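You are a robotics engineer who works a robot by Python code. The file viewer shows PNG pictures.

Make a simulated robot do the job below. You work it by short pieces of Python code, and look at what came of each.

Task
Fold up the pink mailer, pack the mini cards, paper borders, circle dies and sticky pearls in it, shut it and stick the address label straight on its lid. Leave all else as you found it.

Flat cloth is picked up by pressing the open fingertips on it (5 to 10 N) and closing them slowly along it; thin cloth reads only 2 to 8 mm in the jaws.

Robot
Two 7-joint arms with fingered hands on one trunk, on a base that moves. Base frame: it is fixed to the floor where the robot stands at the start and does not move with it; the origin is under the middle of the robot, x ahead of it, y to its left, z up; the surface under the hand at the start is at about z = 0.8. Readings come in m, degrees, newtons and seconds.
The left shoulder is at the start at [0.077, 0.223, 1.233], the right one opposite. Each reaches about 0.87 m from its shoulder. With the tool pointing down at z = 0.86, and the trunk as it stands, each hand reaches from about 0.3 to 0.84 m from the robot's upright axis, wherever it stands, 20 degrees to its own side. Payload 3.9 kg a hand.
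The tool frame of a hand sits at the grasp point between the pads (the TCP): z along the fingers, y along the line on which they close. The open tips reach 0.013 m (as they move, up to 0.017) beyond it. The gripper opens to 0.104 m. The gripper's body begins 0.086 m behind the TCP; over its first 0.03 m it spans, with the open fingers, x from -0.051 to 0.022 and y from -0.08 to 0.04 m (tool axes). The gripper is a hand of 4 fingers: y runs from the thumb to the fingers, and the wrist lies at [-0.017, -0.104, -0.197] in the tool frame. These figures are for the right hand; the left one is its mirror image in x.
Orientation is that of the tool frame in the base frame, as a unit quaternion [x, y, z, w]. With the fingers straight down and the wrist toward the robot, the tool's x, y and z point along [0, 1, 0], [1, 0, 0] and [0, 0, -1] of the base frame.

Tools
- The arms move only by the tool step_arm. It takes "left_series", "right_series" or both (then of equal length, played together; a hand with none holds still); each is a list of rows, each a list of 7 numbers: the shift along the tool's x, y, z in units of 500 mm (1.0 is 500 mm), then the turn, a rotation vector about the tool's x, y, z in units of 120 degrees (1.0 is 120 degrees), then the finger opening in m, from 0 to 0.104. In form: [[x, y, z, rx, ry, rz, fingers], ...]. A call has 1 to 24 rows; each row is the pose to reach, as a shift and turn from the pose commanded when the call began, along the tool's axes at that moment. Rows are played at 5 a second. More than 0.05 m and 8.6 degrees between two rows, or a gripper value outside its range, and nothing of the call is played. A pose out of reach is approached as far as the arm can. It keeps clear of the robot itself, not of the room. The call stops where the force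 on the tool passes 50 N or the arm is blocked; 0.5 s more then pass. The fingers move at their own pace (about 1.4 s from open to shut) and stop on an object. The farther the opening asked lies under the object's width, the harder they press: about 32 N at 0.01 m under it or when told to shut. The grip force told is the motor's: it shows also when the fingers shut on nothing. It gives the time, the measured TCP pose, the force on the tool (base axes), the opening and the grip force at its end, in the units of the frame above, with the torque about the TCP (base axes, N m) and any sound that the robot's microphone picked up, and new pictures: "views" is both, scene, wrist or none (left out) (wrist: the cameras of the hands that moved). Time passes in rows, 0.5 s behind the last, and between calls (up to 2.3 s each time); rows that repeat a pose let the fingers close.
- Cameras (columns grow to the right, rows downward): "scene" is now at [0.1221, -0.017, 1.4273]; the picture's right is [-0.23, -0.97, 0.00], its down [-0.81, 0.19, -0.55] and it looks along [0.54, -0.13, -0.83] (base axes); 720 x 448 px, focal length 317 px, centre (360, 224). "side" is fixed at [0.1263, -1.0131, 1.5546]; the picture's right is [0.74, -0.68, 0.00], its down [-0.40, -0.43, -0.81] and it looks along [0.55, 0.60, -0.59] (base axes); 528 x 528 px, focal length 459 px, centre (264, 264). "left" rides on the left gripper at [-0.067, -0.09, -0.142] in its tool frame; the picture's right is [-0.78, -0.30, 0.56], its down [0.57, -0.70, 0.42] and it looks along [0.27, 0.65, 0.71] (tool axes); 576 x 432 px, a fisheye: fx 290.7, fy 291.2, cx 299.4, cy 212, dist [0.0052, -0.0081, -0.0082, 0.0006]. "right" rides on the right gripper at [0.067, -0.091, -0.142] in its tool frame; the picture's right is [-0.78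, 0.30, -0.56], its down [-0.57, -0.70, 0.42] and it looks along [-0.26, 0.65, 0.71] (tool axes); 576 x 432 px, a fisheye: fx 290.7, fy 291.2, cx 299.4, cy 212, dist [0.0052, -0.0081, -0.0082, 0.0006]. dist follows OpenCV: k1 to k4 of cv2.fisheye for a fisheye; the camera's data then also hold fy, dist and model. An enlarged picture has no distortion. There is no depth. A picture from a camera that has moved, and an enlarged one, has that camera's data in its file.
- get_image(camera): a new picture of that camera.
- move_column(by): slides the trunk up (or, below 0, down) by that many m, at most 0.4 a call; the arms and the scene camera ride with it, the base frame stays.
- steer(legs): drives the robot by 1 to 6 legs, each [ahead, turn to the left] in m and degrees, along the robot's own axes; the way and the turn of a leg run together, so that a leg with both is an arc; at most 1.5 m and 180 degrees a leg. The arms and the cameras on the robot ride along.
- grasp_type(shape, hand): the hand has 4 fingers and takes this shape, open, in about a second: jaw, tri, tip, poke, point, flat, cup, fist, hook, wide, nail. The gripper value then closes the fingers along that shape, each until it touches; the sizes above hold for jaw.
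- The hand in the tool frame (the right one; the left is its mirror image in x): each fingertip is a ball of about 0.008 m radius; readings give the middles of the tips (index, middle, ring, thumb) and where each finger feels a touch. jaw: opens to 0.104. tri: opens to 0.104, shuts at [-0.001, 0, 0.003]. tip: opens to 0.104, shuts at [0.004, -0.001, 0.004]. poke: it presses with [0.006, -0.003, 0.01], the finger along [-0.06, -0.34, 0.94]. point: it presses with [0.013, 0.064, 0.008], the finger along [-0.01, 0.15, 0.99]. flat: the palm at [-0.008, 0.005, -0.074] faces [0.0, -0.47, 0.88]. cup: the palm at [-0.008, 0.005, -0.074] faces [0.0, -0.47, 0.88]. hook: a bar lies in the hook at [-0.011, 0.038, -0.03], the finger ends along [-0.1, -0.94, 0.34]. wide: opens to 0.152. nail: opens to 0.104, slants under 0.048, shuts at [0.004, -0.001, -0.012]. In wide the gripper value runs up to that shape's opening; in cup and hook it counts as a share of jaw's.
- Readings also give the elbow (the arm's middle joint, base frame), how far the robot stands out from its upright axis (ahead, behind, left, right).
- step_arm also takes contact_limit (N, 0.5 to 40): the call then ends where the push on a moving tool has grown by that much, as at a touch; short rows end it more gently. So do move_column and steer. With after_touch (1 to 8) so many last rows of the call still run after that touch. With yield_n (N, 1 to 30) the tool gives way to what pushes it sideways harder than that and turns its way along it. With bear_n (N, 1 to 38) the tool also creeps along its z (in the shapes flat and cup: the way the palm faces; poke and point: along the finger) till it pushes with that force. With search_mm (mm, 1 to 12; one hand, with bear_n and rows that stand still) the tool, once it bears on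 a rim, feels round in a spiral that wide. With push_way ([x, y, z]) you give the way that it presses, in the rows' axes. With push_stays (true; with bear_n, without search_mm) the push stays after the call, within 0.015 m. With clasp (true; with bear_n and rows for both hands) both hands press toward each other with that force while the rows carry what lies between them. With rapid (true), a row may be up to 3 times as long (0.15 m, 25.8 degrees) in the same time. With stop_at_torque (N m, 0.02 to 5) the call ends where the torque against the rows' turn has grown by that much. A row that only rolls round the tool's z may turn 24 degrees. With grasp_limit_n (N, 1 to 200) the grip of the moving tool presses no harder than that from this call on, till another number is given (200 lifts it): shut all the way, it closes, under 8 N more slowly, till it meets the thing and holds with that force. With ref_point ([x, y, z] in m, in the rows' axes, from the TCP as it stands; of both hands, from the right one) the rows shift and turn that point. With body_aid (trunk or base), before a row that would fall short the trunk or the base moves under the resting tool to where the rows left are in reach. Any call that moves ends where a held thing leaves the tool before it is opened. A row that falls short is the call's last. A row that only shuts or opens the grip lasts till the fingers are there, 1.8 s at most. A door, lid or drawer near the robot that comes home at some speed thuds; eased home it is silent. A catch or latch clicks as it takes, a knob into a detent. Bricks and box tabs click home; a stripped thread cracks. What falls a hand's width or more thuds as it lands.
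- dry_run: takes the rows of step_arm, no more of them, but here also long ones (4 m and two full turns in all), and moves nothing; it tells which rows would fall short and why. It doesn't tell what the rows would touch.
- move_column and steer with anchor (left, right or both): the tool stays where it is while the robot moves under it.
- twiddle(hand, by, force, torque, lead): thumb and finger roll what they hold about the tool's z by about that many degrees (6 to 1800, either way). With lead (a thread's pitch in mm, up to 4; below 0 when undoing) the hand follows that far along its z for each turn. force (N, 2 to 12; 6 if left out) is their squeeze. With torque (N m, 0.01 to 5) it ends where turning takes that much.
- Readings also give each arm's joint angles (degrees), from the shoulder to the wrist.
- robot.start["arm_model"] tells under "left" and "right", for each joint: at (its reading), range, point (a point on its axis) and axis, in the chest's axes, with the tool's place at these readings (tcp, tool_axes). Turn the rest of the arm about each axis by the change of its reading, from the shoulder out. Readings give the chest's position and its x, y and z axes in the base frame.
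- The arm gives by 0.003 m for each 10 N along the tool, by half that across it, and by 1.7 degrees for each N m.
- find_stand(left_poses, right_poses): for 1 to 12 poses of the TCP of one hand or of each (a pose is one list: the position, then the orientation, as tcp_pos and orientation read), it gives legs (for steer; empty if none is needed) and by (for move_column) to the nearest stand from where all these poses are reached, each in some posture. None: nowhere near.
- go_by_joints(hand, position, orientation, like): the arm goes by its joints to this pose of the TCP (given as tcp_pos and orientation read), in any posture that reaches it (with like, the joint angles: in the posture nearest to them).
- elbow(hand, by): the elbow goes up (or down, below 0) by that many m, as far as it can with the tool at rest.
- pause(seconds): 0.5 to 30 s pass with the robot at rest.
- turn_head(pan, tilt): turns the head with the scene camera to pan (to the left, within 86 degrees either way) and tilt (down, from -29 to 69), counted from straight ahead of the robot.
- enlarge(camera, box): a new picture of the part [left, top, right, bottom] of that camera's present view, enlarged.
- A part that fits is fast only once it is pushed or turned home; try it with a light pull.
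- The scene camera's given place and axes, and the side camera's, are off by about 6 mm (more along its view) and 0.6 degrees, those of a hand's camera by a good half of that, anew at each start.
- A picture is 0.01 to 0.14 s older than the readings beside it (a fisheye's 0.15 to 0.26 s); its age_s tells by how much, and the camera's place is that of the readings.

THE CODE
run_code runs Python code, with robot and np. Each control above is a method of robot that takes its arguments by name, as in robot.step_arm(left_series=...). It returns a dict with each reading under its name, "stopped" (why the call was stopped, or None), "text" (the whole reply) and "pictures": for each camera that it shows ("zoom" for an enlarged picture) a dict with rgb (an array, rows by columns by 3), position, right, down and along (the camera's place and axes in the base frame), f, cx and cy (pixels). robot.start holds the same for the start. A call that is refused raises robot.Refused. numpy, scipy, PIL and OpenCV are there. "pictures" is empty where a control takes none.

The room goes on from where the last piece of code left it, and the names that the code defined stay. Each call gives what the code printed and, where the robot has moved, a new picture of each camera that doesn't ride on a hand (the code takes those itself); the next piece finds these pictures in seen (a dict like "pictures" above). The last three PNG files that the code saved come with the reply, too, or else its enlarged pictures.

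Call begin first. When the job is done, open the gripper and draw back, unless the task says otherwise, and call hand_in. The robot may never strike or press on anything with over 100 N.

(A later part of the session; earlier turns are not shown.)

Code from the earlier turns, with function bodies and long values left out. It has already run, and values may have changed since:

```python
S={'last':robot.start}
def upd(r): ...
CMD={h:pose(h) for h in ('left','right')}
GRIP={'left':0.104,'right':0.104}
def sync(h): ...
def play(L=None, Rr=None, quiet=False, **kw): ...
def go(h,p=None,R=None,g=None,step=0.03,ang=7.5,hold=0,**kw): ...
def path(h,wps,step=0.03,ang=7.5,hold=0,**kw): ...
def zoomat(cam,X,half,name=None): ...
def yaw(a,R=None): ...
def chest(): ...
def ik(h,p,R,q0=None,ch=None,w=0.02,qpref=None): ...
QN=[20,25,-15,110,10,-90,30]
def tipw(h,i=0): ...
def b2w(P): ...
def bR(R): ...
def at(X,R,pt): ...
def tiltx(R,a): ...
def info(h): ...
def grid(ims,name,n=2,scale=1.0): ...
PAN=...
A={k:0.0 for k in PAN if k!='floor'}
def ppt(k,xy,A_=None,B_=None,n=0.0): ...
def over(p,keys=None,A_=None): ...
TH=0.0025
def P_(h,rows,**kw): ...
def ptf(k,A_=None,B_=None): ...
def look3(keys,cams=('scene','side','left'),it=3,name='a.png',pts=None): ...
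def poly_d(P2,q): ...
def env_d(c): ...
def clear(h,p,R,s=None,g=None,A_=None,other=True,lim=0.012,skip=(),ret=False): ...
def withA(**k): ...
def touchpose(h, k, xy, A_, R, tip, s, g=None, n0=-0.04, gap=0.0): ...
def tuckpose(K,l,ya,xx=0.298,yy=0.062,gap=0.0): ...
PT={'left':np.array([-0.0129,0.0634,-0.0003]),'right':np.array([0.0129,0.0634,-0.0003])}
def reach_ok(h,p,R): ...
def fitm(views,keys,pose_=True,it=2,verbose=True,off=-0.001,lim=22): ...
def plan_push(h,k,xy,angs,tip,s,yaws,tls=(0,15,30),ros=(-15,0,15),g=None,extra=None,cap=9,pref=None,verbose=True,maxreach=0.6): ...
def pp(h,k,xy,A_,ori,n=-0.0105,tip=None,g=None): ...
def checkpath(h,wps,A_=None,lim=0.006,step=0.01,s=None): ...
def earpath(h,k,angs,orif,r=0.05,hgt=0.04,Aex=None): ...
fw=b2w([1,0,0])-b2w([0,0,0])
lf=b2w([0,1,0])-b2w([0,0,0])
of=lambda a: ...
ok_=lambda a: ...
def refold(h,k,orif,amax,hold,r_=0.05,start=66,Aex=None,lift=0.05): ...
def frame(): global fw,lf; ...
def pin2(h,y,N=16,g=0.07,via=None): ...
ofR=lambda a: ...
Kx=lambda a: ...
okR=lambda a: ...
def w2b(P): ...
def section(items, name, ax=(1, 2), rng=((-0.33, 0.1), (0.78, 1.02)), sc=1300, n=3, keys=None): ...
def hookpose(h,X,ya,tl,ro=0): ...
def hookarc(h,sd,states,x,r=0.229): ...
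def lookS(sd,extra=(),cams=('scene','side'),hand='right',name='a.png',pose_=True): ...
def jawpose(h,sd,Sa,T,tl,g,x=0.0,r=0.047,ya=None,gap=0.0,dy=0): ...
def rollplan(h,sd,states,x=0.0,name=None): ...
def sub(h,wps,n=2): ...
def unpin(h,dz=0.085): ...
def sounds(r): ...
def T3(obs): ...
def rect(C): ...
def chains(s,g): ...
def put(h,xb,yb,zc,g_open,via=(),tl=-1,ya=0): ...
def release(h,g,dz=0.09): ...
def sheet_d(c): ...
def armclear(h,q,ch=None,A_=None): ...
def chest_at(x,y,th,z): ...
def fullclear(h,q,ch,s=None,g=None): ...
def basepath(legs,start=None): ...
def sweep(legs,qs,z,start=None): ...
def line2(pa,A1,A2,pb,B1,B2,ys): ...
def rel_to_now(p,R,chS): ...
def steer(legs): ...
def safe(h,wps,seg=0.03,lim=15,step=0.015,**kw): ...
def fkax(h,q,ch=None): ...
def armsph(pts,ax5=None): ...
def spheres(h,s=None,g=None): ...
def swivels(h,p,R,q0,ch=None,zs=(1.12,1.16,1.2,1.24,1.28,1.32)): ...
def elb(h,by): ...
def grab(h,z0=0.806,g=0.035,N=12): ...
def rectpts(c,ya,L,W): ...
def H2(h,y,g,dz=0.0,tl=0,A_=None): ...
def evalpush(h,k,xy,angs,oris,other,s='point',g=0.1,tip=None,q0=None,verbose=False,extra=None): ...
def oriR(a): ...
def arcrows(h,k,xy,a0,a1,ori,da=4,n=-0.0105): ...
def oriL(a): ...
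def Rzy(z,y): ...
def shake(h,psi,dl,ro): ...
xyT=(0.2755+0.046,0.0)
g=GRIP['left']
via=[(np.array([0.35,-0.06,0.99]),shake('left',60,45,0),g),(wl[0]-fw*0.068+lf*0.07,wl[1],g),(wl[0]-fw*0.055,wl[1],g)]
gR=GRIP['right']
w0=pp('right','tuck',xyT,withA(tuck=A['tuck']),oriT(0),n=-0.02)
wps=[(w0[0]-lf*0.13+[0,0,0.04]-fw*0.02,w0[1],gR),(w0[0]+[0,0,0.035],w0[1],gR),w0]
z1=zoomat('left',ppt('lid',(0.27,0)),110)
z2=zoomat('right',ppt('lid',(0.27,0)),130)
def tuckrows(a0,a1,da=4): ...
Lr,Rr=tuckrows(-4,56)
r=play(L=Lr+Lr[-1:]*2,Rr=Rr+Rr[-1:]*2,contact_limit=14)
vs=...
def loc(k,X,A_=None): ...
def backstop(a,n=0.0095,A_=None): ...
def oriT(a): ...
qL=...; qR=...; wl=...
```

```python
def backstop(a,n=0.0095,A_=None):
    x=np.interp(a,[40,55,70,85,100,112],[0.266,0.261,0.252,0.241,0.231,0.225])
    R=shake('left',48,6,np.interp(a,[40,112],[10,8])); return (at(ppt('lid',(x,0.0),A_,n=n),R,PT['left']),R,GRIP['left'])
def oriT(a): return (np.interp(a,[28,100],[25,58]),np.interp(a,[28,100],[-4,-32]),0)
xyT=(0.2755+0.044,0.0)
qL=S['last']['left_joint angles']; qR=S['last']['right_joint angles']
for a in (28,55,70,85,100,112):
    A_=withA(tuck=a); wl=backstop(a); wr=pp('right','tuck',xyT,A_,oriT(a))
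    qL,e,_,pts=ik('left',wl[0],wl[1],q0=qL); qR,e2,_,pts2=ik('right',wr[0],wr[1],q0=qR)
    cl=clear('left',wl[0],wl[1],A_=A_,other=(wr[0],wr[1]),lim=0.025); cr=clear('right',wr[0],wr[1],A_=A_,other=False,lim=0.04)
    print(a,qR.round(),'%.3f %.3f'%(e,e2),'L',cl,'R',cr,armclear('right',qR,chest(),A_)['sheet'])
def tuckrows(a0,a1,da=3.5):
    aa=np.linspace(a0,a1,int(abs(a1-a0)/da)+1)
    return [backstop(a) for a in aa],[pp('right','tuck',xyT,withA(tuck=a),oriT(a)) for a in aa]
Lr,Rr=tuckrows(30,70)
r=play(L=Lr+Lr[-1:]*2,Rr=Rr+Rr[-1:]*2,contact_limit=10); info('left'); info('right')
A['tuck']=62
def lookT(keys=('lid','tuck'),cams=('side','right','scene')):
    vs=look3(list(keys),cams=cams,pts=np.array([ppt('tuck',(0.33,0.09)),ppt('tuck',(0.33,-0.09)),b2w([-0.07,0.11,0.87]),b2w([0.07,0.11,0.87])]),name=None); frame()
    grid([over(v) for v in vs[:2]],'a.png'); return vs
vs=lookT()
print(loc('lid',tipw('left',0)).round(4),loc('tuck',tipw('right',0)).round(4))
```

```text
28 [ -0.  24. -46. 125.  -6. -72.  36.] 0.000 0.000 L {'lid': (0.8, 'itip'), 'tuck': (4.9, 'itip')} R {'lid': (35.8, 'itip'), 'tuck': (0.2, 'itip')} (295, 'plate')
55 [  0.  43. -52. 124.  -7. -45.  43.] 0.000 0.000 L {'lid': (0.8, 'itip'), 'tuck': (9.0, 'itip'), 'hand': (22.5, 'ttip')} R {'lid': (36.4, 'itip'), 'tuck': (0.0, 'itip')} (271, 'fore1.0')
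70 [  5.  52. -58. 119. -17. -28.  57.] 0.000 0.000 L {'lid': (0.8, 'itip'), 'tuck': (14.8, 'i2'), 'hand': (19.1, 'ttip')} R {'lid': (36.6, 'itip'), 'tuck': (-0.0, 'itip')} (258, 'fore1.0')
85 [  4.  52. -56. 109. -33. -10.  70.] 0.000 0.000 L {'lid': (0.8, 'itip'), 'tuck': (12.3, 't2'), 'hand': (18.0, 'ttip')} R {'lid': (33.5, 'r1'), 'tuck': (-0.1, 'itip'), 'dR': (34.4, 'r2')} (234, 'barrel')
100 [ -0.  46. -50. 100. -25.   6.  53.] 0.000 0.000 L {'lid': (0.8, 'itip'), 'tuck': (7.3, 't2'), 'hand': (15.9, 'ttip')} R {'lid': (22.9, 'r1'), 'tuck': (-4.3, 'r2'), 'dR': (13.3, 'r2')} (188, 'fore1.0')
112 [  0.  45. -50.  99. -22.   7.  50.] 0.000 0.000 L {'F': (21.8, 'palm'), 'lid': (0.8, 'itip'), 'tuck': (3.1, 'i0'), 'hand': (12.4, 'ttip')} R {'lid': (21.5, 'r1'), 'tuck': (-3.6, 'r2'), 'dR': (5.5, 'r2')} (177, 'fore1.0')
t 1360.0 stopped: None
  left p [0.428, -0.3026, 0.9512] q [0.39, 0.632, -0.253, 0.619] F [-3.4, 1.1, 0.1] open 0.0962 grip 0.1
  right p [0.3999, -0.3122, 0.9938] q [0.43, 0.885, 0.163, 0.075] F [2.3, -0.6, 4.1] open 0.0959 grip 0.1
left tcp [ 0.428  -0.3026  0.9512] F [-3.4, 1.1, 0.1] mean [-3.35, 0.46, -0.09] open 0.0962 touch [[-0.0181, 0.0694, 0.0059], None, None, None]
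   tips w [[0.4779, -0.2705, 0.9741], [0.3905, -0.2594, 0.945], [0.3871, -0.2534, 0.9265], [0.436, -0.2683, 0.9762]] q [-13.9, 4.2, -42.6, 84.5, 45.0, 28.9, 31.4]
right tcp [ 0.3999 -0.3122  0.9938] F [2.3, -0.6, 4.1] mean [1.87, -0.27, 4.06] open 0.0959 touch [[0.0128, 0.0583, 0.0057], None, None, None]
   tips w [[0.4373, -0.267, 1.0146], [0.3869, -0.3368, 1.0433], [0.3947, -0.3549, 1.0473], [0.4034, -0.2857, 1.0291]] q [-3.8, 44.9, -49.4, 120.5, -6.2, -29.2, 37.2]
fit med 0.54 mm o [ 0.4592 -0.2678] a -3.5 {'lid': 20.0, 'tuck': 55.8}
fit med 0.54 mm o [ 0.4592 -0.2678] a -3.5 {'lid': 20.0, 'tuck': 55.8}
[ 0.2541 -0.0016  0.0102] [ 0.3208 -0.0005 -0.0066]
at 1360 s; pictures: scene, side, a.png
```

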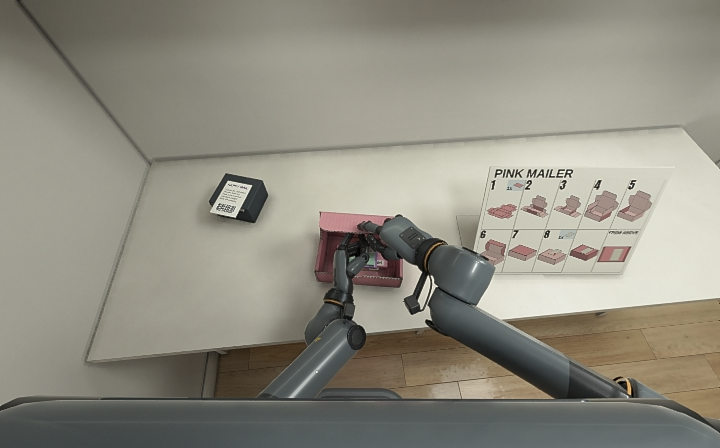

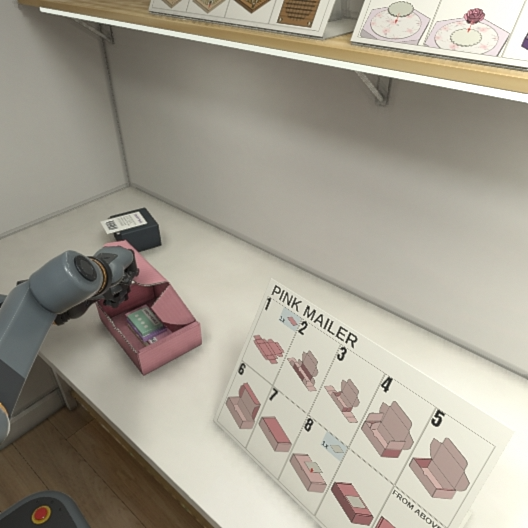

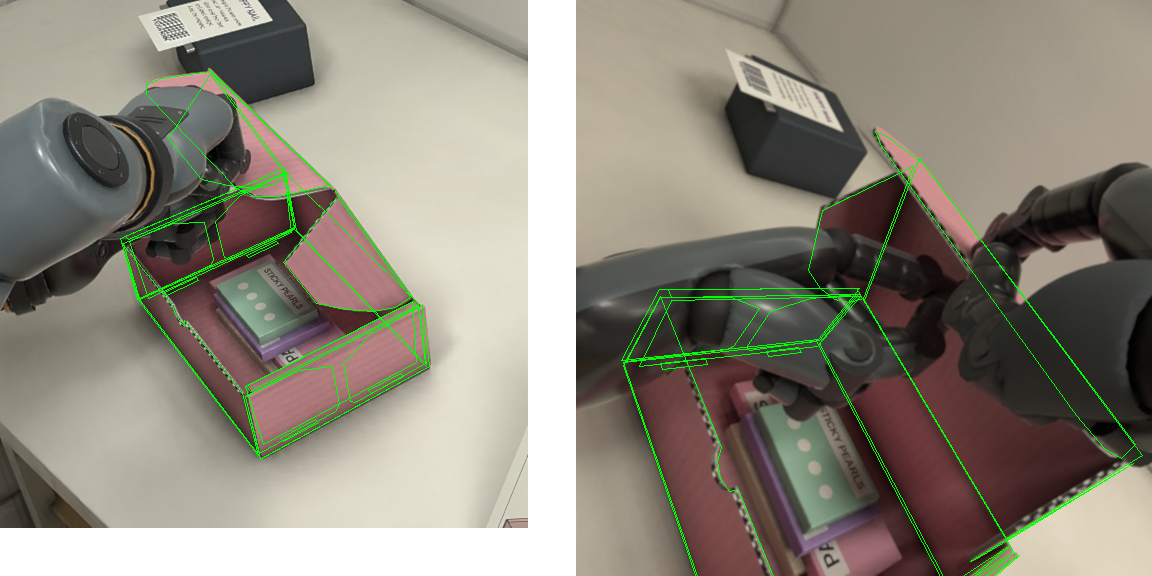

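```python
for ori in [(45,-20,0),(45,-28,0),(45,-28,-12),(45,-28,12),(55,-30,-15),(35,-30,0),(35,-35,-8)]:
    out=[]
    for a in (85,112):
        A_=withA(tuck=a); wl=backstop(a); wr=pp('right','tuck',xyT,A_,ori)
        cl=clear('left',wl[0],wl[1],A_=A_,other=(wr[0],wr[1]),lim=0.05)
        c,rr,nm=spheres('right'); Rk,t=ptf('tuck',A_); l=(wr[0]+wr[1].apply(c)-t)@Rk
        d=np.hypot(poly_d(np.array(PAN['tuck'][3]),l[:,:2]),l[:,2]+TH/2)-TH/2-rr; nt=np.array([n[0]!='i' for n in nm])
        out.append((a,'hand',cl.get('hand'),'tuckL',cl.get('tuck'),'knuckle',round(d[nt].min()*1000),'nrm',wr[1].inv().apply(Rk[:,2]).round(2)))
    print(ori,out)
```

```text
(45, -20, 0) [(85, 'hand', (14.8, 'ttip'), 'tuckL', (7.8, 't2'), 'knuckle', 15, 'nrm', array([-0.19, -0.15,  0.97])), (112, 'hand', (9.2, 't2'), 'tuckL', (-0.8, 't2'), 'knuckle', 13, 'nrm', array([-0.48,  0.2 ,  0.85]))]
(45, -28, 0) [(85, 'hand', (14.9, 'ttip'), 'tuckL', (7.8, 't2'), 'knuckle', 7, 'nrm', array([-0.19, -0.28,  0.94])), (112, 'hand', (9.3, 't2'), 'tuckL', (-0.8, 't2'), 'knuckle', 9, 'nrm', array([-0.48,  0.08,  0.87]))]
(45, -28, -12) [(85, 'hand', (14.9, 'ttip'), 'tuckL', (7.8, 't2'), 'knuckle', 17, 'nrm', array([ 0.01, -0.28,  0.96])), (112, 'hand', (9.2, 't2'), 'tuckL', (-0.8, 't2'), 'knuckle', 20, 'nrm', array([-0.29,  0.08,  0.95]))]
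(45, -28, 12) [(85, 'hand', (14.9, 'ttip'), 'tuckL', (7.8, 't2'), 'knuckle', -4, 'nrm', array([-0.39, -0.28,  0.88])), (112, 'hand', (9.3, 't2'), 'tuckL', (-0.8, 't2'), 'knuckle', -2, 'nrm', array([-0.65,  0.08,  0.75]))]
(55, -30, -15) [(85, 'hand', (14.9, 'ttip'), 'tuckL', (7.8, 't2'), 'knuckle', 11, 'nrm', array([ 0.02, -0.34,  0.94])), (112, 'hand', (9.3, 't2'), 'tuckL', (-0.8, 't2'), 'knuckle', 15, 'nrm', array([-0.32, -0.03,  0.95]))]
(35, -30, 0) [(85, 'hand', (14.9, 'ttip'), 'tuckL', (7.8, 't2'), 'knuckle', 11, 'nrm', array([-0.16, -0.29,  0.95])), (112, 'hand', (9.3, 't2'), 'tuckL', (-0.8, 't2'), 'knuckle', 16, 'nrm', array([-0.39,  0.12,  0.91]))]
(35, -35, -8) [(85, 'hand', (14.9, 'ttip'), 'tuckL', (7.8, 't2'), 'knuckle', 14, 'nrm', array([-0.03, -0.37,  0.93])), (112, 'hand', (9.3, 't2'), 'tuckL', (-0.8, 't2'), 'knuckle', 21, 'nrm', array([-0.26,  0.04,  0.97]))]
at 1360 s; pictures: none, as the robot has not moved
```

```python
def backstop(a,n=0.0098,A_=None):
    x=np.interp(a,[58,70,85,100,112],[0.254,0.248,0.237,0.226,0.217])
    R=shake('left',48,6,9); return (at(ppt('lid',(x,-0.001),A_,n=n),R,PT['left']),R,GRIP['left'])
def oriT(a): return (np.interp(a,[60,100],[42,45]),np.interp(a,[60,100],[-21,-34]),np.interp(a,[60,100],[0,-6]))
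def tuckrows(a0,a1,da=3.5,n=-0.0075):
    aa=np.linspace(a0,a1,int(abs(a1-a0)/da)+1)
    return [backstop(a) for a in aa],[pp('right','tuck',xyT,withA(tuck=a),oriT(a),n=n) for a in aa]
Lr,Rr=tuckrows(60,92)
print(Rr[0][0]-CMD['right'][0],Lr[0][0]-CMD['left'][0])
r=play(L=Lr+Lr[-1:]*2,Rr=Rr+Rr[-1:]*2,contact_limit=10); info('left'); info('right')
A['tuck']=88
vs=lookT()
print(loc('lid',tipw('left',0)).round(4),loc('tuck',tipw('right',0)).round(4))
```

```text
[-0.0001 -0.0014 -0.0028] [ 0.0013 -0.0029 -0.0025]
t 1362.8 stopped: None
  left p [0.4388, -0.3068, 0.9295] q [0.376, 0.643, -0.242, 0.623] F [-0.4, -0.1, 0.6] open 0.0 grip 0.0
  right p [0.4036, -0.3109, 0.9568] q [0.408, 0.869, 0.234, 0.152] F [-1.0, 0.7, 3.9] open 0.0959 grip 0.1
left tcp [ 0.4388 -0.3068  0.9295] F [-0.4, -0.1, 0.6] mean [-0.64, 0.05, -0.22] open 0.0 touch [[-0.0177, 0.0688, 0.0064], None, None, None]
   tips w [[0.4874, -0.2726, 0.952], [0.3994, -0.2652, 0.9235], [0.3957, -0.2594, 0.9051], [0.4455, -0.2722, 0.9544]] q [-10.4, 1.3, -42.7, 76.5, 45.9, 33.7, 32.2]
right tcp [ 0.4036 -0.3109  0.9568] F [-1.0, 0.7, 3.9] mean [-1.29, 0.51, 3.75] open 0.0959 touch [[0.0121, 0.059, 0.0057], None, None, None]
   tips w [[0.4343, -0.2668, 0.988], [0.3811, -0.3386, 1.001], [0.3883, -0.3568, 1.0054], [0.3993, -0.2866, 0.9935]] q [-16.1, 30.5, -40.8, 107.2, -22.1, -7.1, 31.2]
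fit med 0.55 mm o [ 0.4658 -0.2674] a -2.7 {'lid': 23.8, 'tuck': 82.6}
fit med 0.55 mm o [ 0.4658 -0.2674] a -2.7 {'lid': 23.8, 'tuck': 82.6}
[ 0.2331 -0.0042  0.0088] [ 0.3189 -0.0009 -0.0071]
at 1363 s; pictures: scene, side, a.png
```

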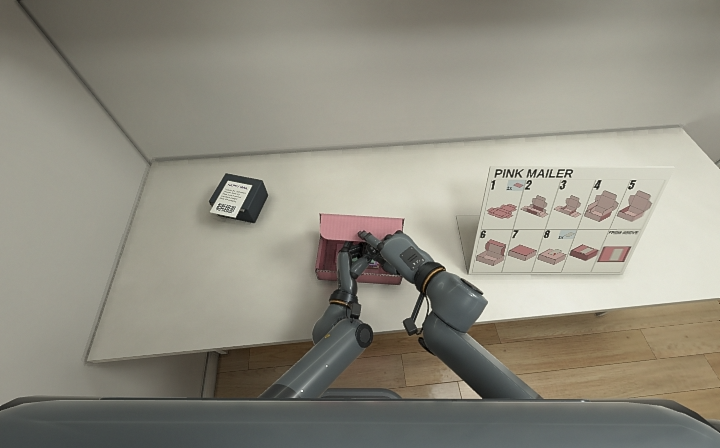

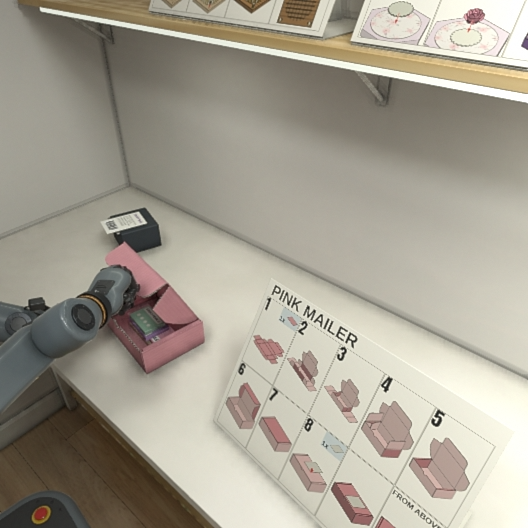

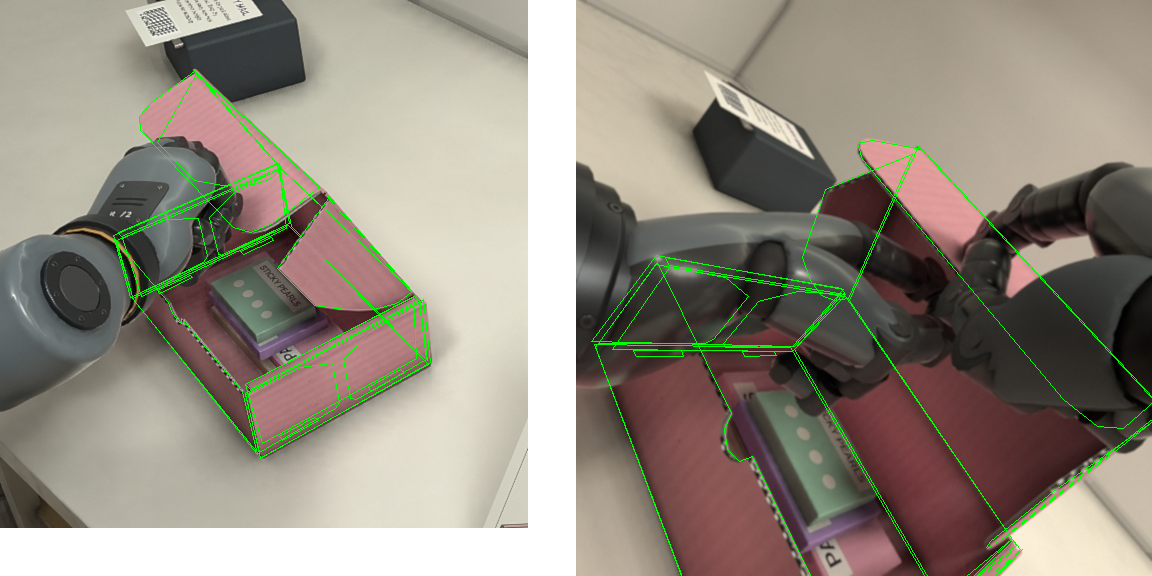

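```python
p,R=CMD['left']; g=GRIP['left']
wps=[(p-fw*0.05+lf*0.015+[0,0,0.002],R,g),(p-fw*0.095+lf*0.06+[0,0,0.012],R,g),(p-fw*0.10+lf*0.16+[0,0,0.03],R,g),(np.array([0.37,-0.04,0.99]),shake('left',60,45,0),g)]
print(checkpath('left',wps,lim=0.03))
r=path('left',wps[:2],step=0.008,hold=1,contact_limit=4); info('right')
if not r['stopped']:
    r=path('left',wps[2:],step=0.02,ang=6,hold=1); info('right')
vs=lookT(('lid','tuck','dL','dR'))
print(loc('tuck',tipw('right',0)).round(4))
```

```text
{'F': (27.7, 'palm'), 'lid': (8.2, 'itip'), 'tuck': (8.7, 'i2'), 'hand': (14.4, 'ttip')}
t 1368.1 stopped: None
  left p [0.3464, -0.241, 0.9398] q [0.376, 0.643, -0.242, 0.623] F [-0.2, -0.1, 0.4] open 0.0 grip 0.1
right tcp [ 0.4031 -0.3113  0.9556] F [-0.3, 0.3, 2.7] mean None open 0.0001 touch [[0.0122, 0.0609, 0.0047], None, None, None]
   tips w [[0.4351, -0.2649, 0.9883], [0.3811, -0.3391, 1.0], [0.3883, -0.3573, 1.0043], [0.399, -0.2871, 0.9924]] q [-15.8, 30.9, -41.0, 107.1, -21.7, -7.2, 31.4]
t 1371.4 stopped: None
  left p [0.3686, -0.0398, 0.9872] q [0.483, 0.788, -0.199, 0.326] F [0.0, -0.5, -0.4] open 0.0 grip 0.1
right tcp [ 0.4027 -0.3123  0.9554] F [-1.0, 1.5, 3.6] mean None open 0.0961 touch [[0.0122, 0.0606, 0.0058], None, None, None]
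   tips w [[0.4349, -0.266, 0.9881], [0.3806, -0.3401, 0.9998], [0.3878, -0.3583, 1.0041], [0.3987, -0.2881, 0.9922]] q [-15.8, 30.8, -41.0, 106.9, -21.6, -7.2, 31.4]
fit med 0.43 mm o [ 0.4655 -0.2682] a -2.8 {'lid': 23.3, 'tuck': 84.5, 'dL': 95.9, 'dR': 96.4}
fit med 0.43 mm o [ 0.4655 -0.2682] a -2.8 {'lid': 23.3, 'tuck': 84.5, 'dL': 95.9, 'dR': 96.4}
[ 0.3192  0.0007 -0.0079]
at 1371 s; pictures: scene, side, a.png
```

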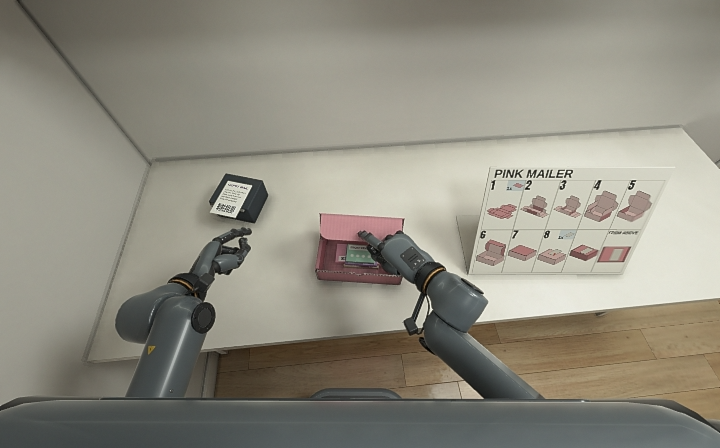

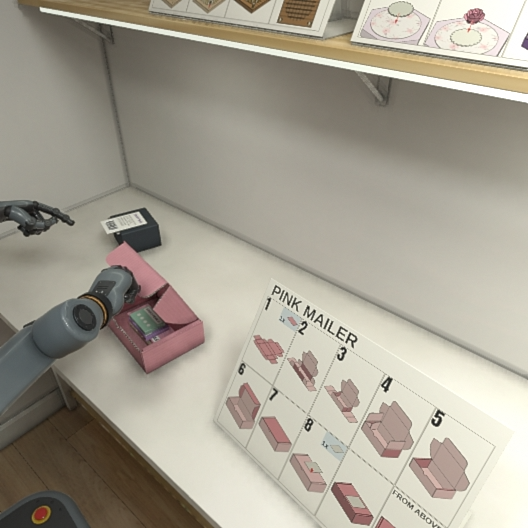

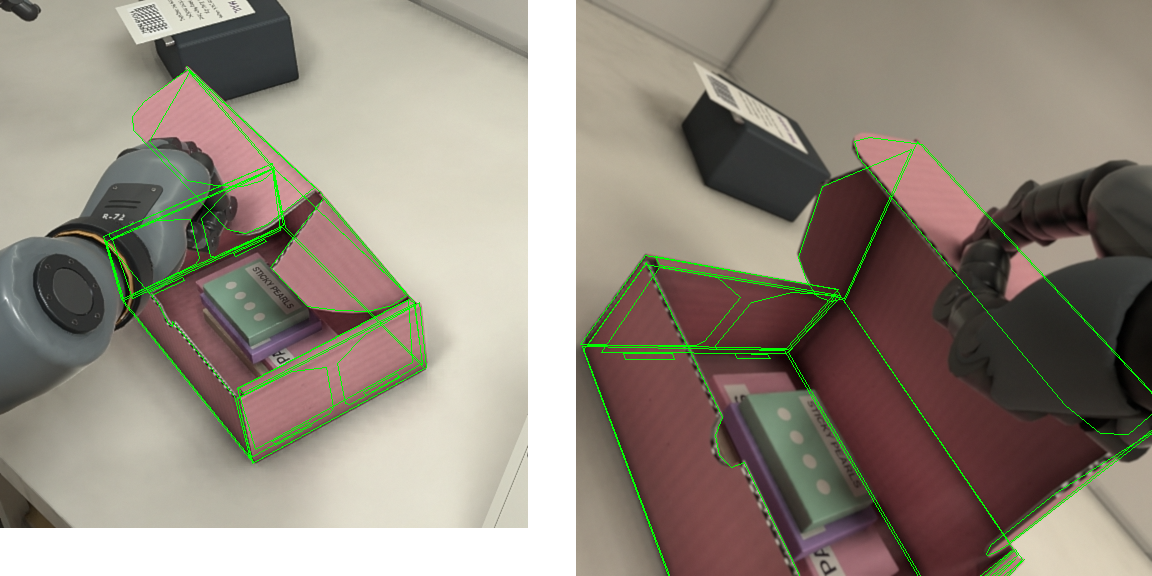

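```python
def oriT(a): return (43,np.interp(a,[85,112],[-31,-38]),np.interp(a,[85,112],[-5,-6]))
xyT=(0.3185,0.0007)
aa=np.linspace(87,111,9)
rows=[pp('right','tuck',xyT,withA(tuck=a,lid=23.3-(a-87)*0.08),oriT(a),n=-0.0072) for a in aa]
print(rows[0][0]-CMD['right'][0],clear('right',rows[-1][0],rows[-1][1],A_=withA(tuck=111,lid=21.4),lim=0.03))
r=P_('right',rows+rows[-1:]*2,contact_limit=6); info('right')
A['tuck']=104
vs=lookT()
print(loc('tuck',tipw('right',0)).round(4))
```

```text
[-0.0009  0.0009 -0.0018] {'tuck': (-3.5, 'itip'), 'dR': (18.3, 'r2')}
t 1373.7 stopped: None
  right p [0.415, -0.3102, 0.9357] q [0.413, 0.85, 0.275, 0.178] F [-1.7, -0.2, 3.4] open 0.0001 grip 0.1
right tcp [ 0.415  -0.3102  0.9357] F [-1.7, -0.2, 3.4] mean [-1.87, -0.81, 3.25] open 0.0001 touch [[0.0108, 0.0611, 0.0062], None, None, None]
   tips w [[0.4464, -0.2675, 0.9729], [0.3884, -0.3399, 0.9762], [0.3947, -0.3585, 0.98], [0.4082, -0.2881, 0.9734]] q [-18.6, 20.6, -35.2, 97.5, -24.3, 5.0, 25.6]
fit med 0.60 mm o [ 0.4655 -0.268 ] a -2.3 {'lid': 21.4, 'tuck': 111.0}
fit med 0.60 mm o [ 0.4655 -0.268 ] a -2.3 {'lid': 21.4, 'tuck': 111.0}
[ 0.3181 -0.0003 -0.0079]
at 1374 s; pictures: scene, side, a.png
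```

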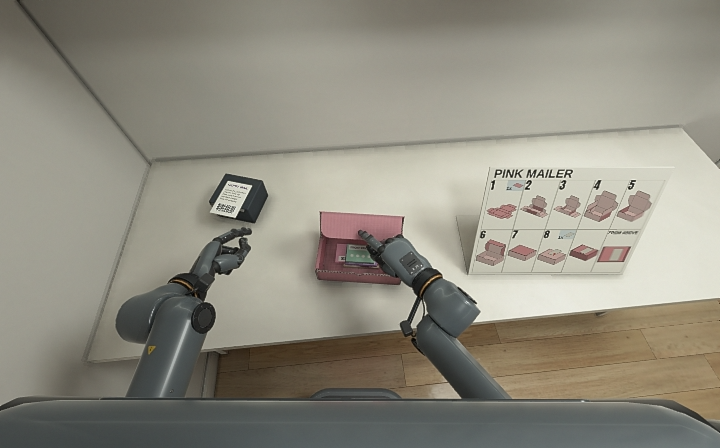

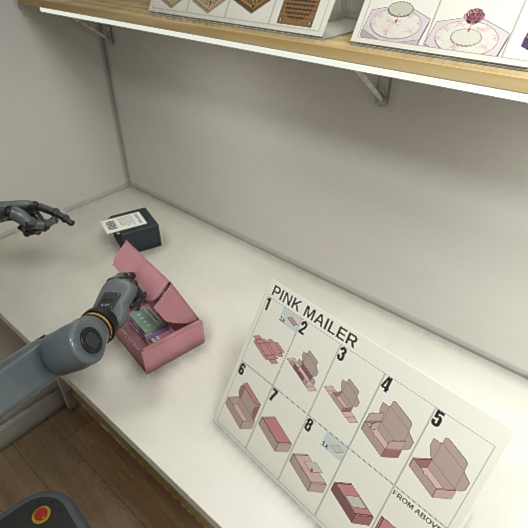

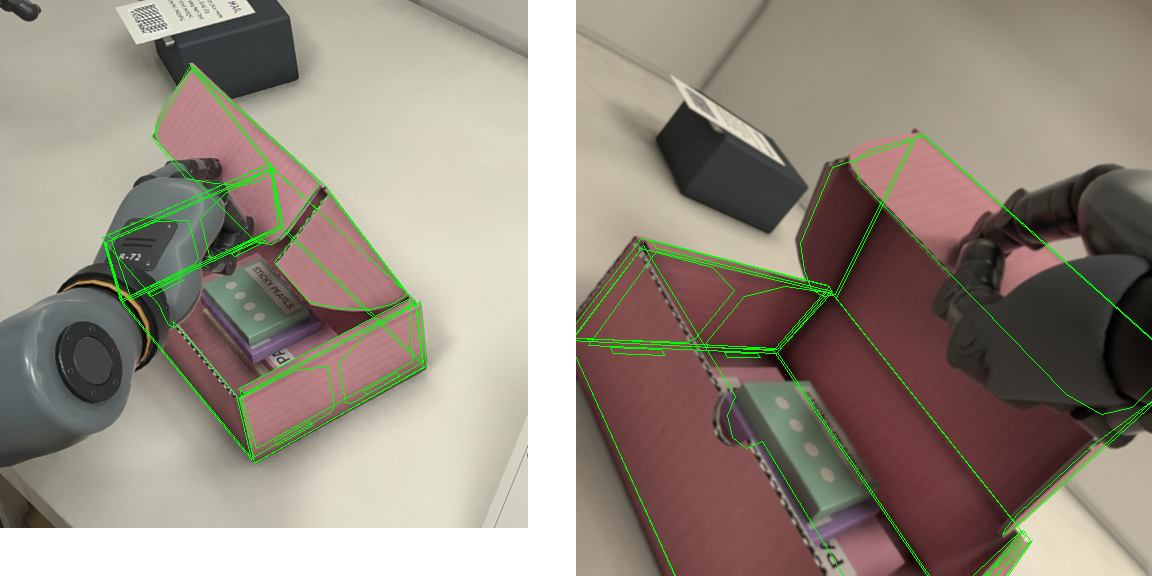

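```python
aa=np.linspace(106,66,9)
rows=[pp('right','tuck',xyT,withA(tuck=a,lid=np.interp(a,[66,106],[12,20])),oriT(a),n=-0.0075) for a in aa]
rows+=[(rows[-1][0]+[-0.002*i,0,0.008*i],rows[-1][1],rows[-1][2]) for i in (1,2,3,4)]
r=P_('right',rows+rows[-1:]*2); info('right')
p,R=CMD['right']
r=go('right',p+[-0.03,-0.10,0.01],step=0.02,quiet=True,hold=1)
A['tuck']=82; A['lid']=8
vs=lookT(('lid','tuck','dL','dR'),cams=('side','scene'))
```

```text
t 1376.8 stopped: None
  right p [0.4246, -0.314, 1.0188] q [0.411, 0.871, 0.225, 0.15] F [0.1, -1.6, -0.1] open 0.0001 grip 0.1
right tcp [ 0.4246 -0.314   1.0188] F [0.1, -1.6, -0.1] mean [-0.19, 0.18, 0.35] open 0.0001 touch None
   tips w [[0.4571, -0.2684, 1.0507], [0.4025, -0.3409, 1.0637], [0.4096, -0.3592, 1.0682], [0.4209, -0.2892, 1.0552]] q [-8.8, 40.0, -43.7, 117.3, -17.5, -18.1, 37.4]
fit med 0.42 mm o [ 0.4662 -0.268 ] a -3.0 {'lid': 12.9, 'tuck': 73.1, 'dL': 94.9, 'dR': 96.5}
fit med 0.42 mm o [ 0.4662 -0.268 ] a -3.0 {'lid': 12.9, 'tuck': 73.1, 'dL': 94.8, 'dR': 96.6}
at 1379 s; pictures: scene, side, a.png
```

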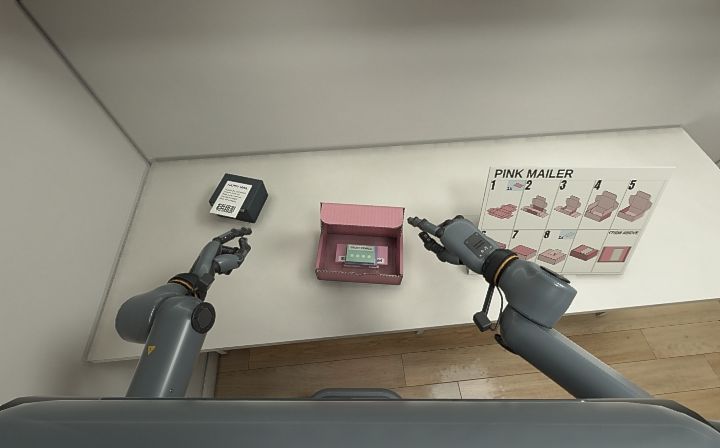

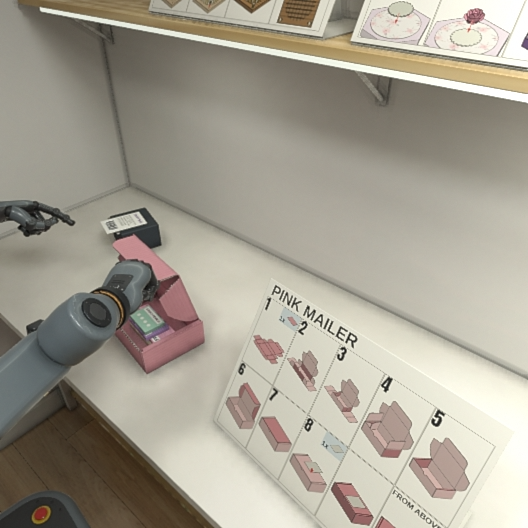

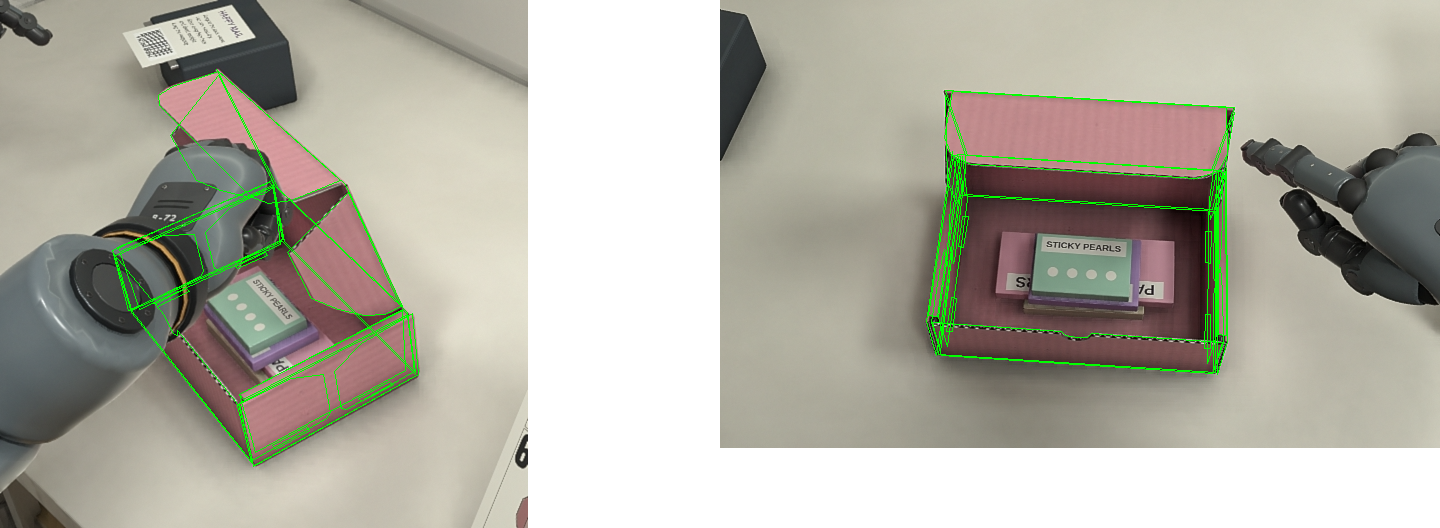

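```python
from scipy.optimize import brentq
def clamp(al,g=0.085,y=0.012,zf=0.853,gapT=0.0,gapF=0.0005,ya=-6):
    A_=withA(lid=al); c,rr,nm=spheres('left','jaw',g); nm=np.array(nm)
    mt=c[nm=='mtip'][0]; X=b2w([0.0715+0.003+0.008+gapF,y+0.011,zf])
    Rk,t=ptf('lid',A_); th=np.array([n[0]=='t' for n in nm])
    def f(tl):
        R=tiltx(bR(yaw(ya)),tl); l=(at(X,R,mt)+R.apply(c[th])-t)@Rk
        return (-l[:,2]-0.003-rr[th]).min()-gapT
    tl=brentq(f,-5,80); R=tiltx(bR(yaw(ya)),tl); return (at(X,R,mt),R,g),tl
def oriC(ab): return (43,np.interp(ab,[86,132],[-25,-38]),np.interp(ab,[86,132],[-4,-6]))
def tuckpose(al,th,r,n=-0.0079,y=0.0): return pp('right','tuck',(0.2755+r,y),withA(lid=al,tuck=th),oriC(al+th),n=n)
qL=QN; qR=S['last']['right_joint angles']
for al,th in [(48,75),(55,76),(60,95),(64,108),(72,104),(80,95),(89,89)]:
    A_=withA(lid=al,tuck=th); wl,tl=clamp(al); wr=tuckpose(min(al,72),th if al<=72 else 104,0.033)
    qL,e,_,pts=ik('left',wl[0],wl[1],q0=qL); qR,e2,_,pts2=ik('right',wr[0],wr[1],q0=qR)
    c,rr,nm=spheres('left','jaw',0.085); T=loc('lid',wl[0]+wl[1].apply(c[nm.index('ttip')]),A_)
    print(al,th,'tilt %.1f'%tl,'thumb r %.3f'%(T[0]-0.1365),qL.round(),qR.round(),'%.3f %.3f'%(e,e2),pts[3].round(2),'tip',w2b(ppt('tuck',(0.334,0),A_,n=-0.003)).round(4))
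    print('    L',clear('left',wl[0],wl[1],'jaw',0.085,A_=A_,other=(wr[0],wr[1]),lim=0.025),{k:v for k,v in armclear('left',qL,chest(),A_).items() if v[0]<120})
    if al<=72: print('    R',clear('right',wr[0],wr[1],A_=A_,other=False,lim=0.04),{k:v for k,v in armclear('right',qR,chest(),A_).items() if v[0]<120})
```

```text
48 75 tilt 47.6 thumb r 0.082 [ 66.  -4. -88.  21.  90. -67.  28.] [-25.  21. -37. 102.  -7.   3.   4.] 0.008 0.000 [ 0.28 -0.13  1.28] tip [-0.0847 -0.      0.929 ]
    L {'K': (-0.1, 'itip'), 'lid': (0.5, 'ttip')} {}
    R {'lid': (25.3, 'itip'), 'tuck': (-2.8, 'itip')} {}
55 76 tilt 41.9 thumb r 0.082 [ 64.  -2. -85.  26.  82. -66.  31.] [-24.  23. -39. 104.  28.   5. -30.] 0.000 0.000 [ 0.29 -0.12  1.27] tip [-0.0903  0.      0.9089]
    L {'K': (-0.2, 'itip'), 'lid': (0.5, 'ttip')} {}
    R {'lid': (25.4, 'itip'), 'tuck': (-2.8, 'itip')} {}
60 95 tilt 37.7 thumb r 0.082 [ 59.   9. -80.  46.  69. -66.  42.] [-20.  26. -42. 102.  50.   8. -47.] 0.000 0.000 [ 0.29 -0.06  1.26] tip [-0.0777  0.      0.8832]
    L {'K': (-0.3, 'itip'), 'lid': (0.5, 'ttip')} {}
    R {'F': (30.6, 'r2'), 'lid': (22.0, 'i2'), 'tuck': (-2.9, 'itip'), 'dR': (35.2, 'r1'), 'SR': (39.8, 'r2'), 'rR': (37.4, 'r2'), 'IR': (37.7, 'r2')} {'table': (94, 'plate')}
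64 108 tilt 34.4 thumb r 0.082 [ 57.  12. -79.  54.  63. -64.  46.] [-13.  32. -48. 100.  71.  13. -60.] 0.000 0.000 [ 0.29 -0.04  1.25] tip [-0.0657  0.      0.8691]
    L {'K': (-0.4, 'itip'), 'lid': (0.5, 'ttip')} {}
    R {'F': (17.6, 'r1'), 'lid': (17.4, 'i2'), 'tuck': (-3.0, 'itip'), 'eFR': (30.2, 'r2'), 'dR': (29.6, 'r1'), 'SR': (30.2, 'r2'), 'rR': (27.3, 'r2'), 'IR': (27.1, 'r2')} {'table': (77, 'plate')}
72 104 tilt 27.8 thumb r 0.083 [ 52.  17. -78.  64.  51. -62.  54.] [ -8.  34. -54.  96.  72.  20. -57.] 0.000 0.000 [ 0.27 -0.01  1.24] tip [-0.0686  0.      0.8504]
    L {'K': (-0.5, 'itip'), 'lid': (0.5, 'ttip')} {}
    R {'F': (4.3, 'itip'), 'lid': (16.3, 'i2'), 'tuck': (-3.0, 'itip'), 'eFR': (27.4, 'r2'), 'dR': (31.0, 'r1'), 'SR': (29.1, 'r2'), 'rR': (26.5, 'r1'), 'IR': (25.7, 'r1')} {'table': (67, 'plate')}
80 95 tilt 21.0 thumb r 0.084 [ 46.  20. -75.  70.  38. -60.  59.] [ -7.  34. -55.  96.  73.  21. -57.] 0.000 0.000 [0.25 0.01 1.22] tip [-0.074  -0.      0.8316]
    L {'K': (-0.6, 'itip'), 'lid': (0.5, 'ttip')} {}
89 89 tilt 13.2 thumb r 0.086 [ 39.  21. -73.  75.  23. -58.  63.] [ -7.  34. -55.  96.  73.  21. -57.] 0.000 0.000 [0.23 0.02 1.2 ] tip [-0.0727 -0.      0.8096]
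    L {'K': (-0.8, 'itip'), 'lid': (0.5, 'ttip')} {}
at 1379 s; pictures: none, as the robot has not moved
```

```python
r=upd(robot.steer(legs=[[0.08,0.0]],anchor='both')); sync('left'); sync('right'); print(r['stopped'],r['robot x, y, heading'])
r=upd(robot.move_column(by=-0.05,anchor='both')); sync('left'); sync('right'); print(r['stopped'],r['chest position'])
info('left'); info('right'); print(r['left_elbow'],r['right_elbow'])
vs=lookT(('lid','tuck'),cams=('side','scene'))
qL=QN; qR=S['last']['right_joint angles']
for al,th in [(13,74),(48,75),(55,76),(64,108),(72,104)]:
    A_=withA(lid=al,tuck=th); wr=tuckpose(al,th,0.033); qR,e2,_,pts2=ik('right',wr[0],wr[1],q0=qR); print(al,qR.round(),'%.3f'%e2,pts2[3].round(2),pts2[5].round(2),{k:v for k,v in armclear('right',qR,chest(),A_).items() if v[0]<120})
    if al>40:
        wl,tl=clamp(al); qL,e,_,pts=ik('left',wl[0],wl[1],q0=qL); print('     L',qL.round(),'%.3f'%e,pts[3].round(2),{k:v for k,v in armclear('left',qL,chest(),A_).items() if v[0]<120})
```

```text
None [0.039, -0.2597, 0.6]
None [0.0392, -0.2596, 1.3554]
left tcp [ 0.3714 -0.0406  0.9891] F [-0.4, 0.5, -0.1] mean None open 0.0 touch None
   tips w [[0.4319, -0.0204, 0.9979], [0.3437, -0.0015, 1.0211], [0.3339, 0.0124, 1.0112], [0.3956, -0.0222, 1.0198]] q [-55.5, 16.4, -9.6, 143.7, 27.2, -33.7, 36.3]
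right tcp [ 0.394  -0.414   1.0296] F [0.2, 0.1, 0.2] mean None open 0.0001 touch None
   tips w [[0.4265, -0.3685, 1.0616], [0.3719, -0.441, 1.0744], [0.379, -0.4593, 1.0789], [0.3903, -0.3893, 1.0661]] q [-44.5, 56.6, -21.6, 139.5, -16.9, -5.2, 36.3]
[-0.131, 0.007, 1.1791] [-0.0414, -0.7025, 1.2373]
fit med 0.35 mm o [ 0.4662 -0.2682] a -3.1 {'lid': 12.8, 'tuck': 73.3}
fit med 0.35 mm o [ 0.4662 -0.2682] a -3.1 {'lid': 12.8, 'tuck': 73.3}
13 [ -4.  58. -57. 129. -34. -29.  66.] 0.000 [ 0.11 -0.72  1.18] [ 0.3  -0.43  1.12] {}
48 [ -2.  59. -69. 111. -93. -34. 122.] 0.000 [ 0.12 -0.71  1.18] [ 0.21 -0.43  1.01] {}
     L [ 52.  18. -69.  72.  64. -85.  50.] 0.000 [ 0.36 -0.01  1.19] {}
55 [  6.  58. -81. 106. -95. -43. 128.] 0.000 [ 0.15 -0.71  1.18] [ 0.2  -0.43  0.98] {}
     L [ 60.  26. -83.  81.  70. -74.  59.] 0.000 [0.38 0.02 1.23] {}
64 [ 10.  54. -84.  98. -97. -46. 133.] 0.000 [ 0.16 -0.7   1.16] [ 0.21 -0.43  0.95] {'table': (110, 'barrel')}
     L [ 58.  30. -85.  89.  61. -69.  67.] 0.000 [0.37 0.04 1.23] {}
72 [ 11.  51. -87.  93. -98. -48. 136.] 0.000 [ 0.17 -0.69  1.16] [ 0.2  -0.43  0.93] {'table': (97, 'barrel')}
     L [ 53.  32. -84.  95.  48. -69.  71.] 0.000 [0.35 0.06 1.21] {}
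at 1383 s; pictures: scene, side, a.png
```

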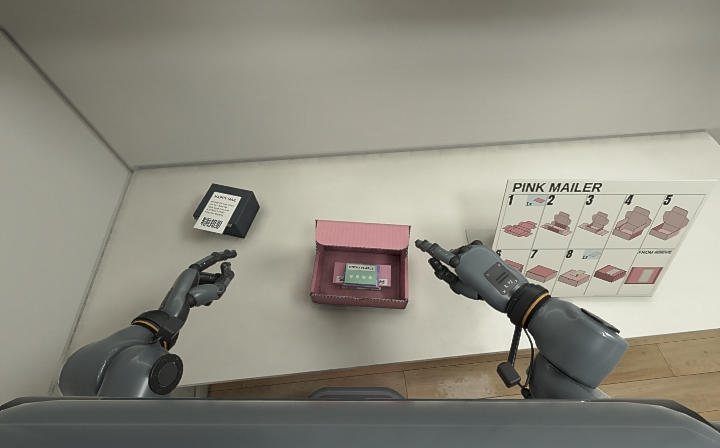

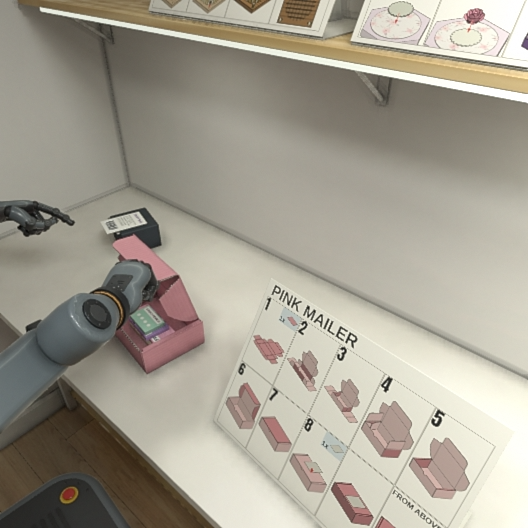

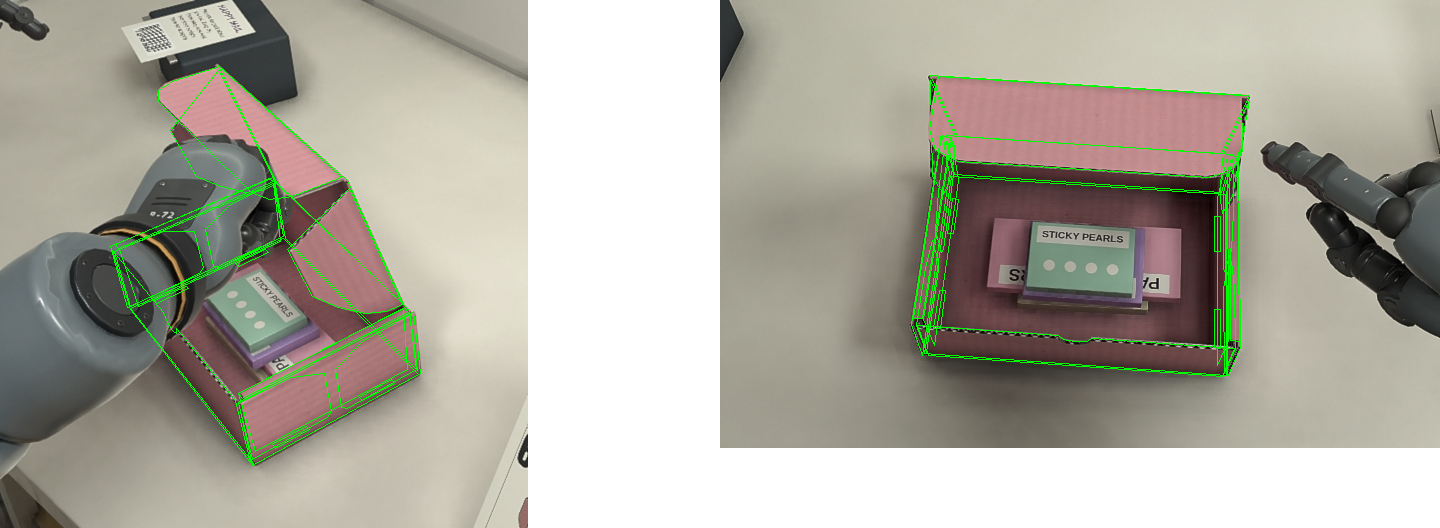

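```python
gR=GRIP['right']
w0=tuckpose(A['lid'],A['tuck'],0.037,n=-0.016)
wps=[(w0[0]+[0,0,0.02]-lf*0.05,w0[1],gR),(w0[0]+[0,0,0.012],w0[1],gR),w0]
print(checkpath('right',wps,lim=0.03))
r=path('right',wps,step=0.012,ang=5,hold=1,quiet=True); info('right')
def s1(al): return tuckpose(al,np.interp(al,[13,20,54],[74,78,78]),np.interp(al,[13,54],[0.037,0.0325]))
rows=[tuckpose(A['lid'],A['tuck'],0.037,n=n) for n in (-0.013,-0.010)]+[s1(al) for al in np.linspace(13,36,12)]
r=P_('right',rows+rows[-1:]*2,contact_limit=7); info('right')
A['lid']=35; A['tuck']=77
vs=lookT(cams=('side','scene'))
print(loc('tuck',tipw('right',0)).round(4))
```

```text
{'tuck': (5.5, 'itip')}
right tcp [ 0.4303 -0.315   0.9928] F [0.4, -0.7, -0.4] mean None open 0.0001 touch None
   tips w [[0.4659, -0.268, 1.0189], [0.4123, -0.3391, 1.041], [0.4196, -0.3571, 1.0459], [0.4301, -0.2881, 1.0279]] q [-16.6, 46.7, -46.7, 132.5, -18.9, -29.7, 36.8]
t 1389.1 stopped: None
  right p [0.3843, -0.3109, 0.9367] q [0.416, 0.863, 0.239, 0.158] F [-0.5, -0.4, 0.7] open 0.0001 grip 0.0
right tcp [ 0.3843 -0.3109  0.9367] F [-0.5, -0.4, 0.7] mean [0.07, -0.21, 1.6] open 0.0001 touch [[0.0109, 0.062, 0.0066], None, None, None]
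   tips w [[0.4166, -0.2665, 0.9705], [0.3607, -0.3385, 0.9804], [0.3674, -0.357, 0.9847], [0.38, -0.2869, 0.9736]] q [-37.4, 29.3, -38.9, 119.9, -36.5, -3.3, 31.8]
fit med 0.42 mm o [ 0.4655 -0.2683] a -3.0 {'lid': 32.0, 'tuck': 84.7}
fit med 0.42 mm o [ 0.4655 -0.2683] a -3.0 {'lid': 32.0, 'tuck': 84.7}
[ 0.3207 -0.0008 -0.0078]
at 1389 s; pictures: scene, side, a.png
```

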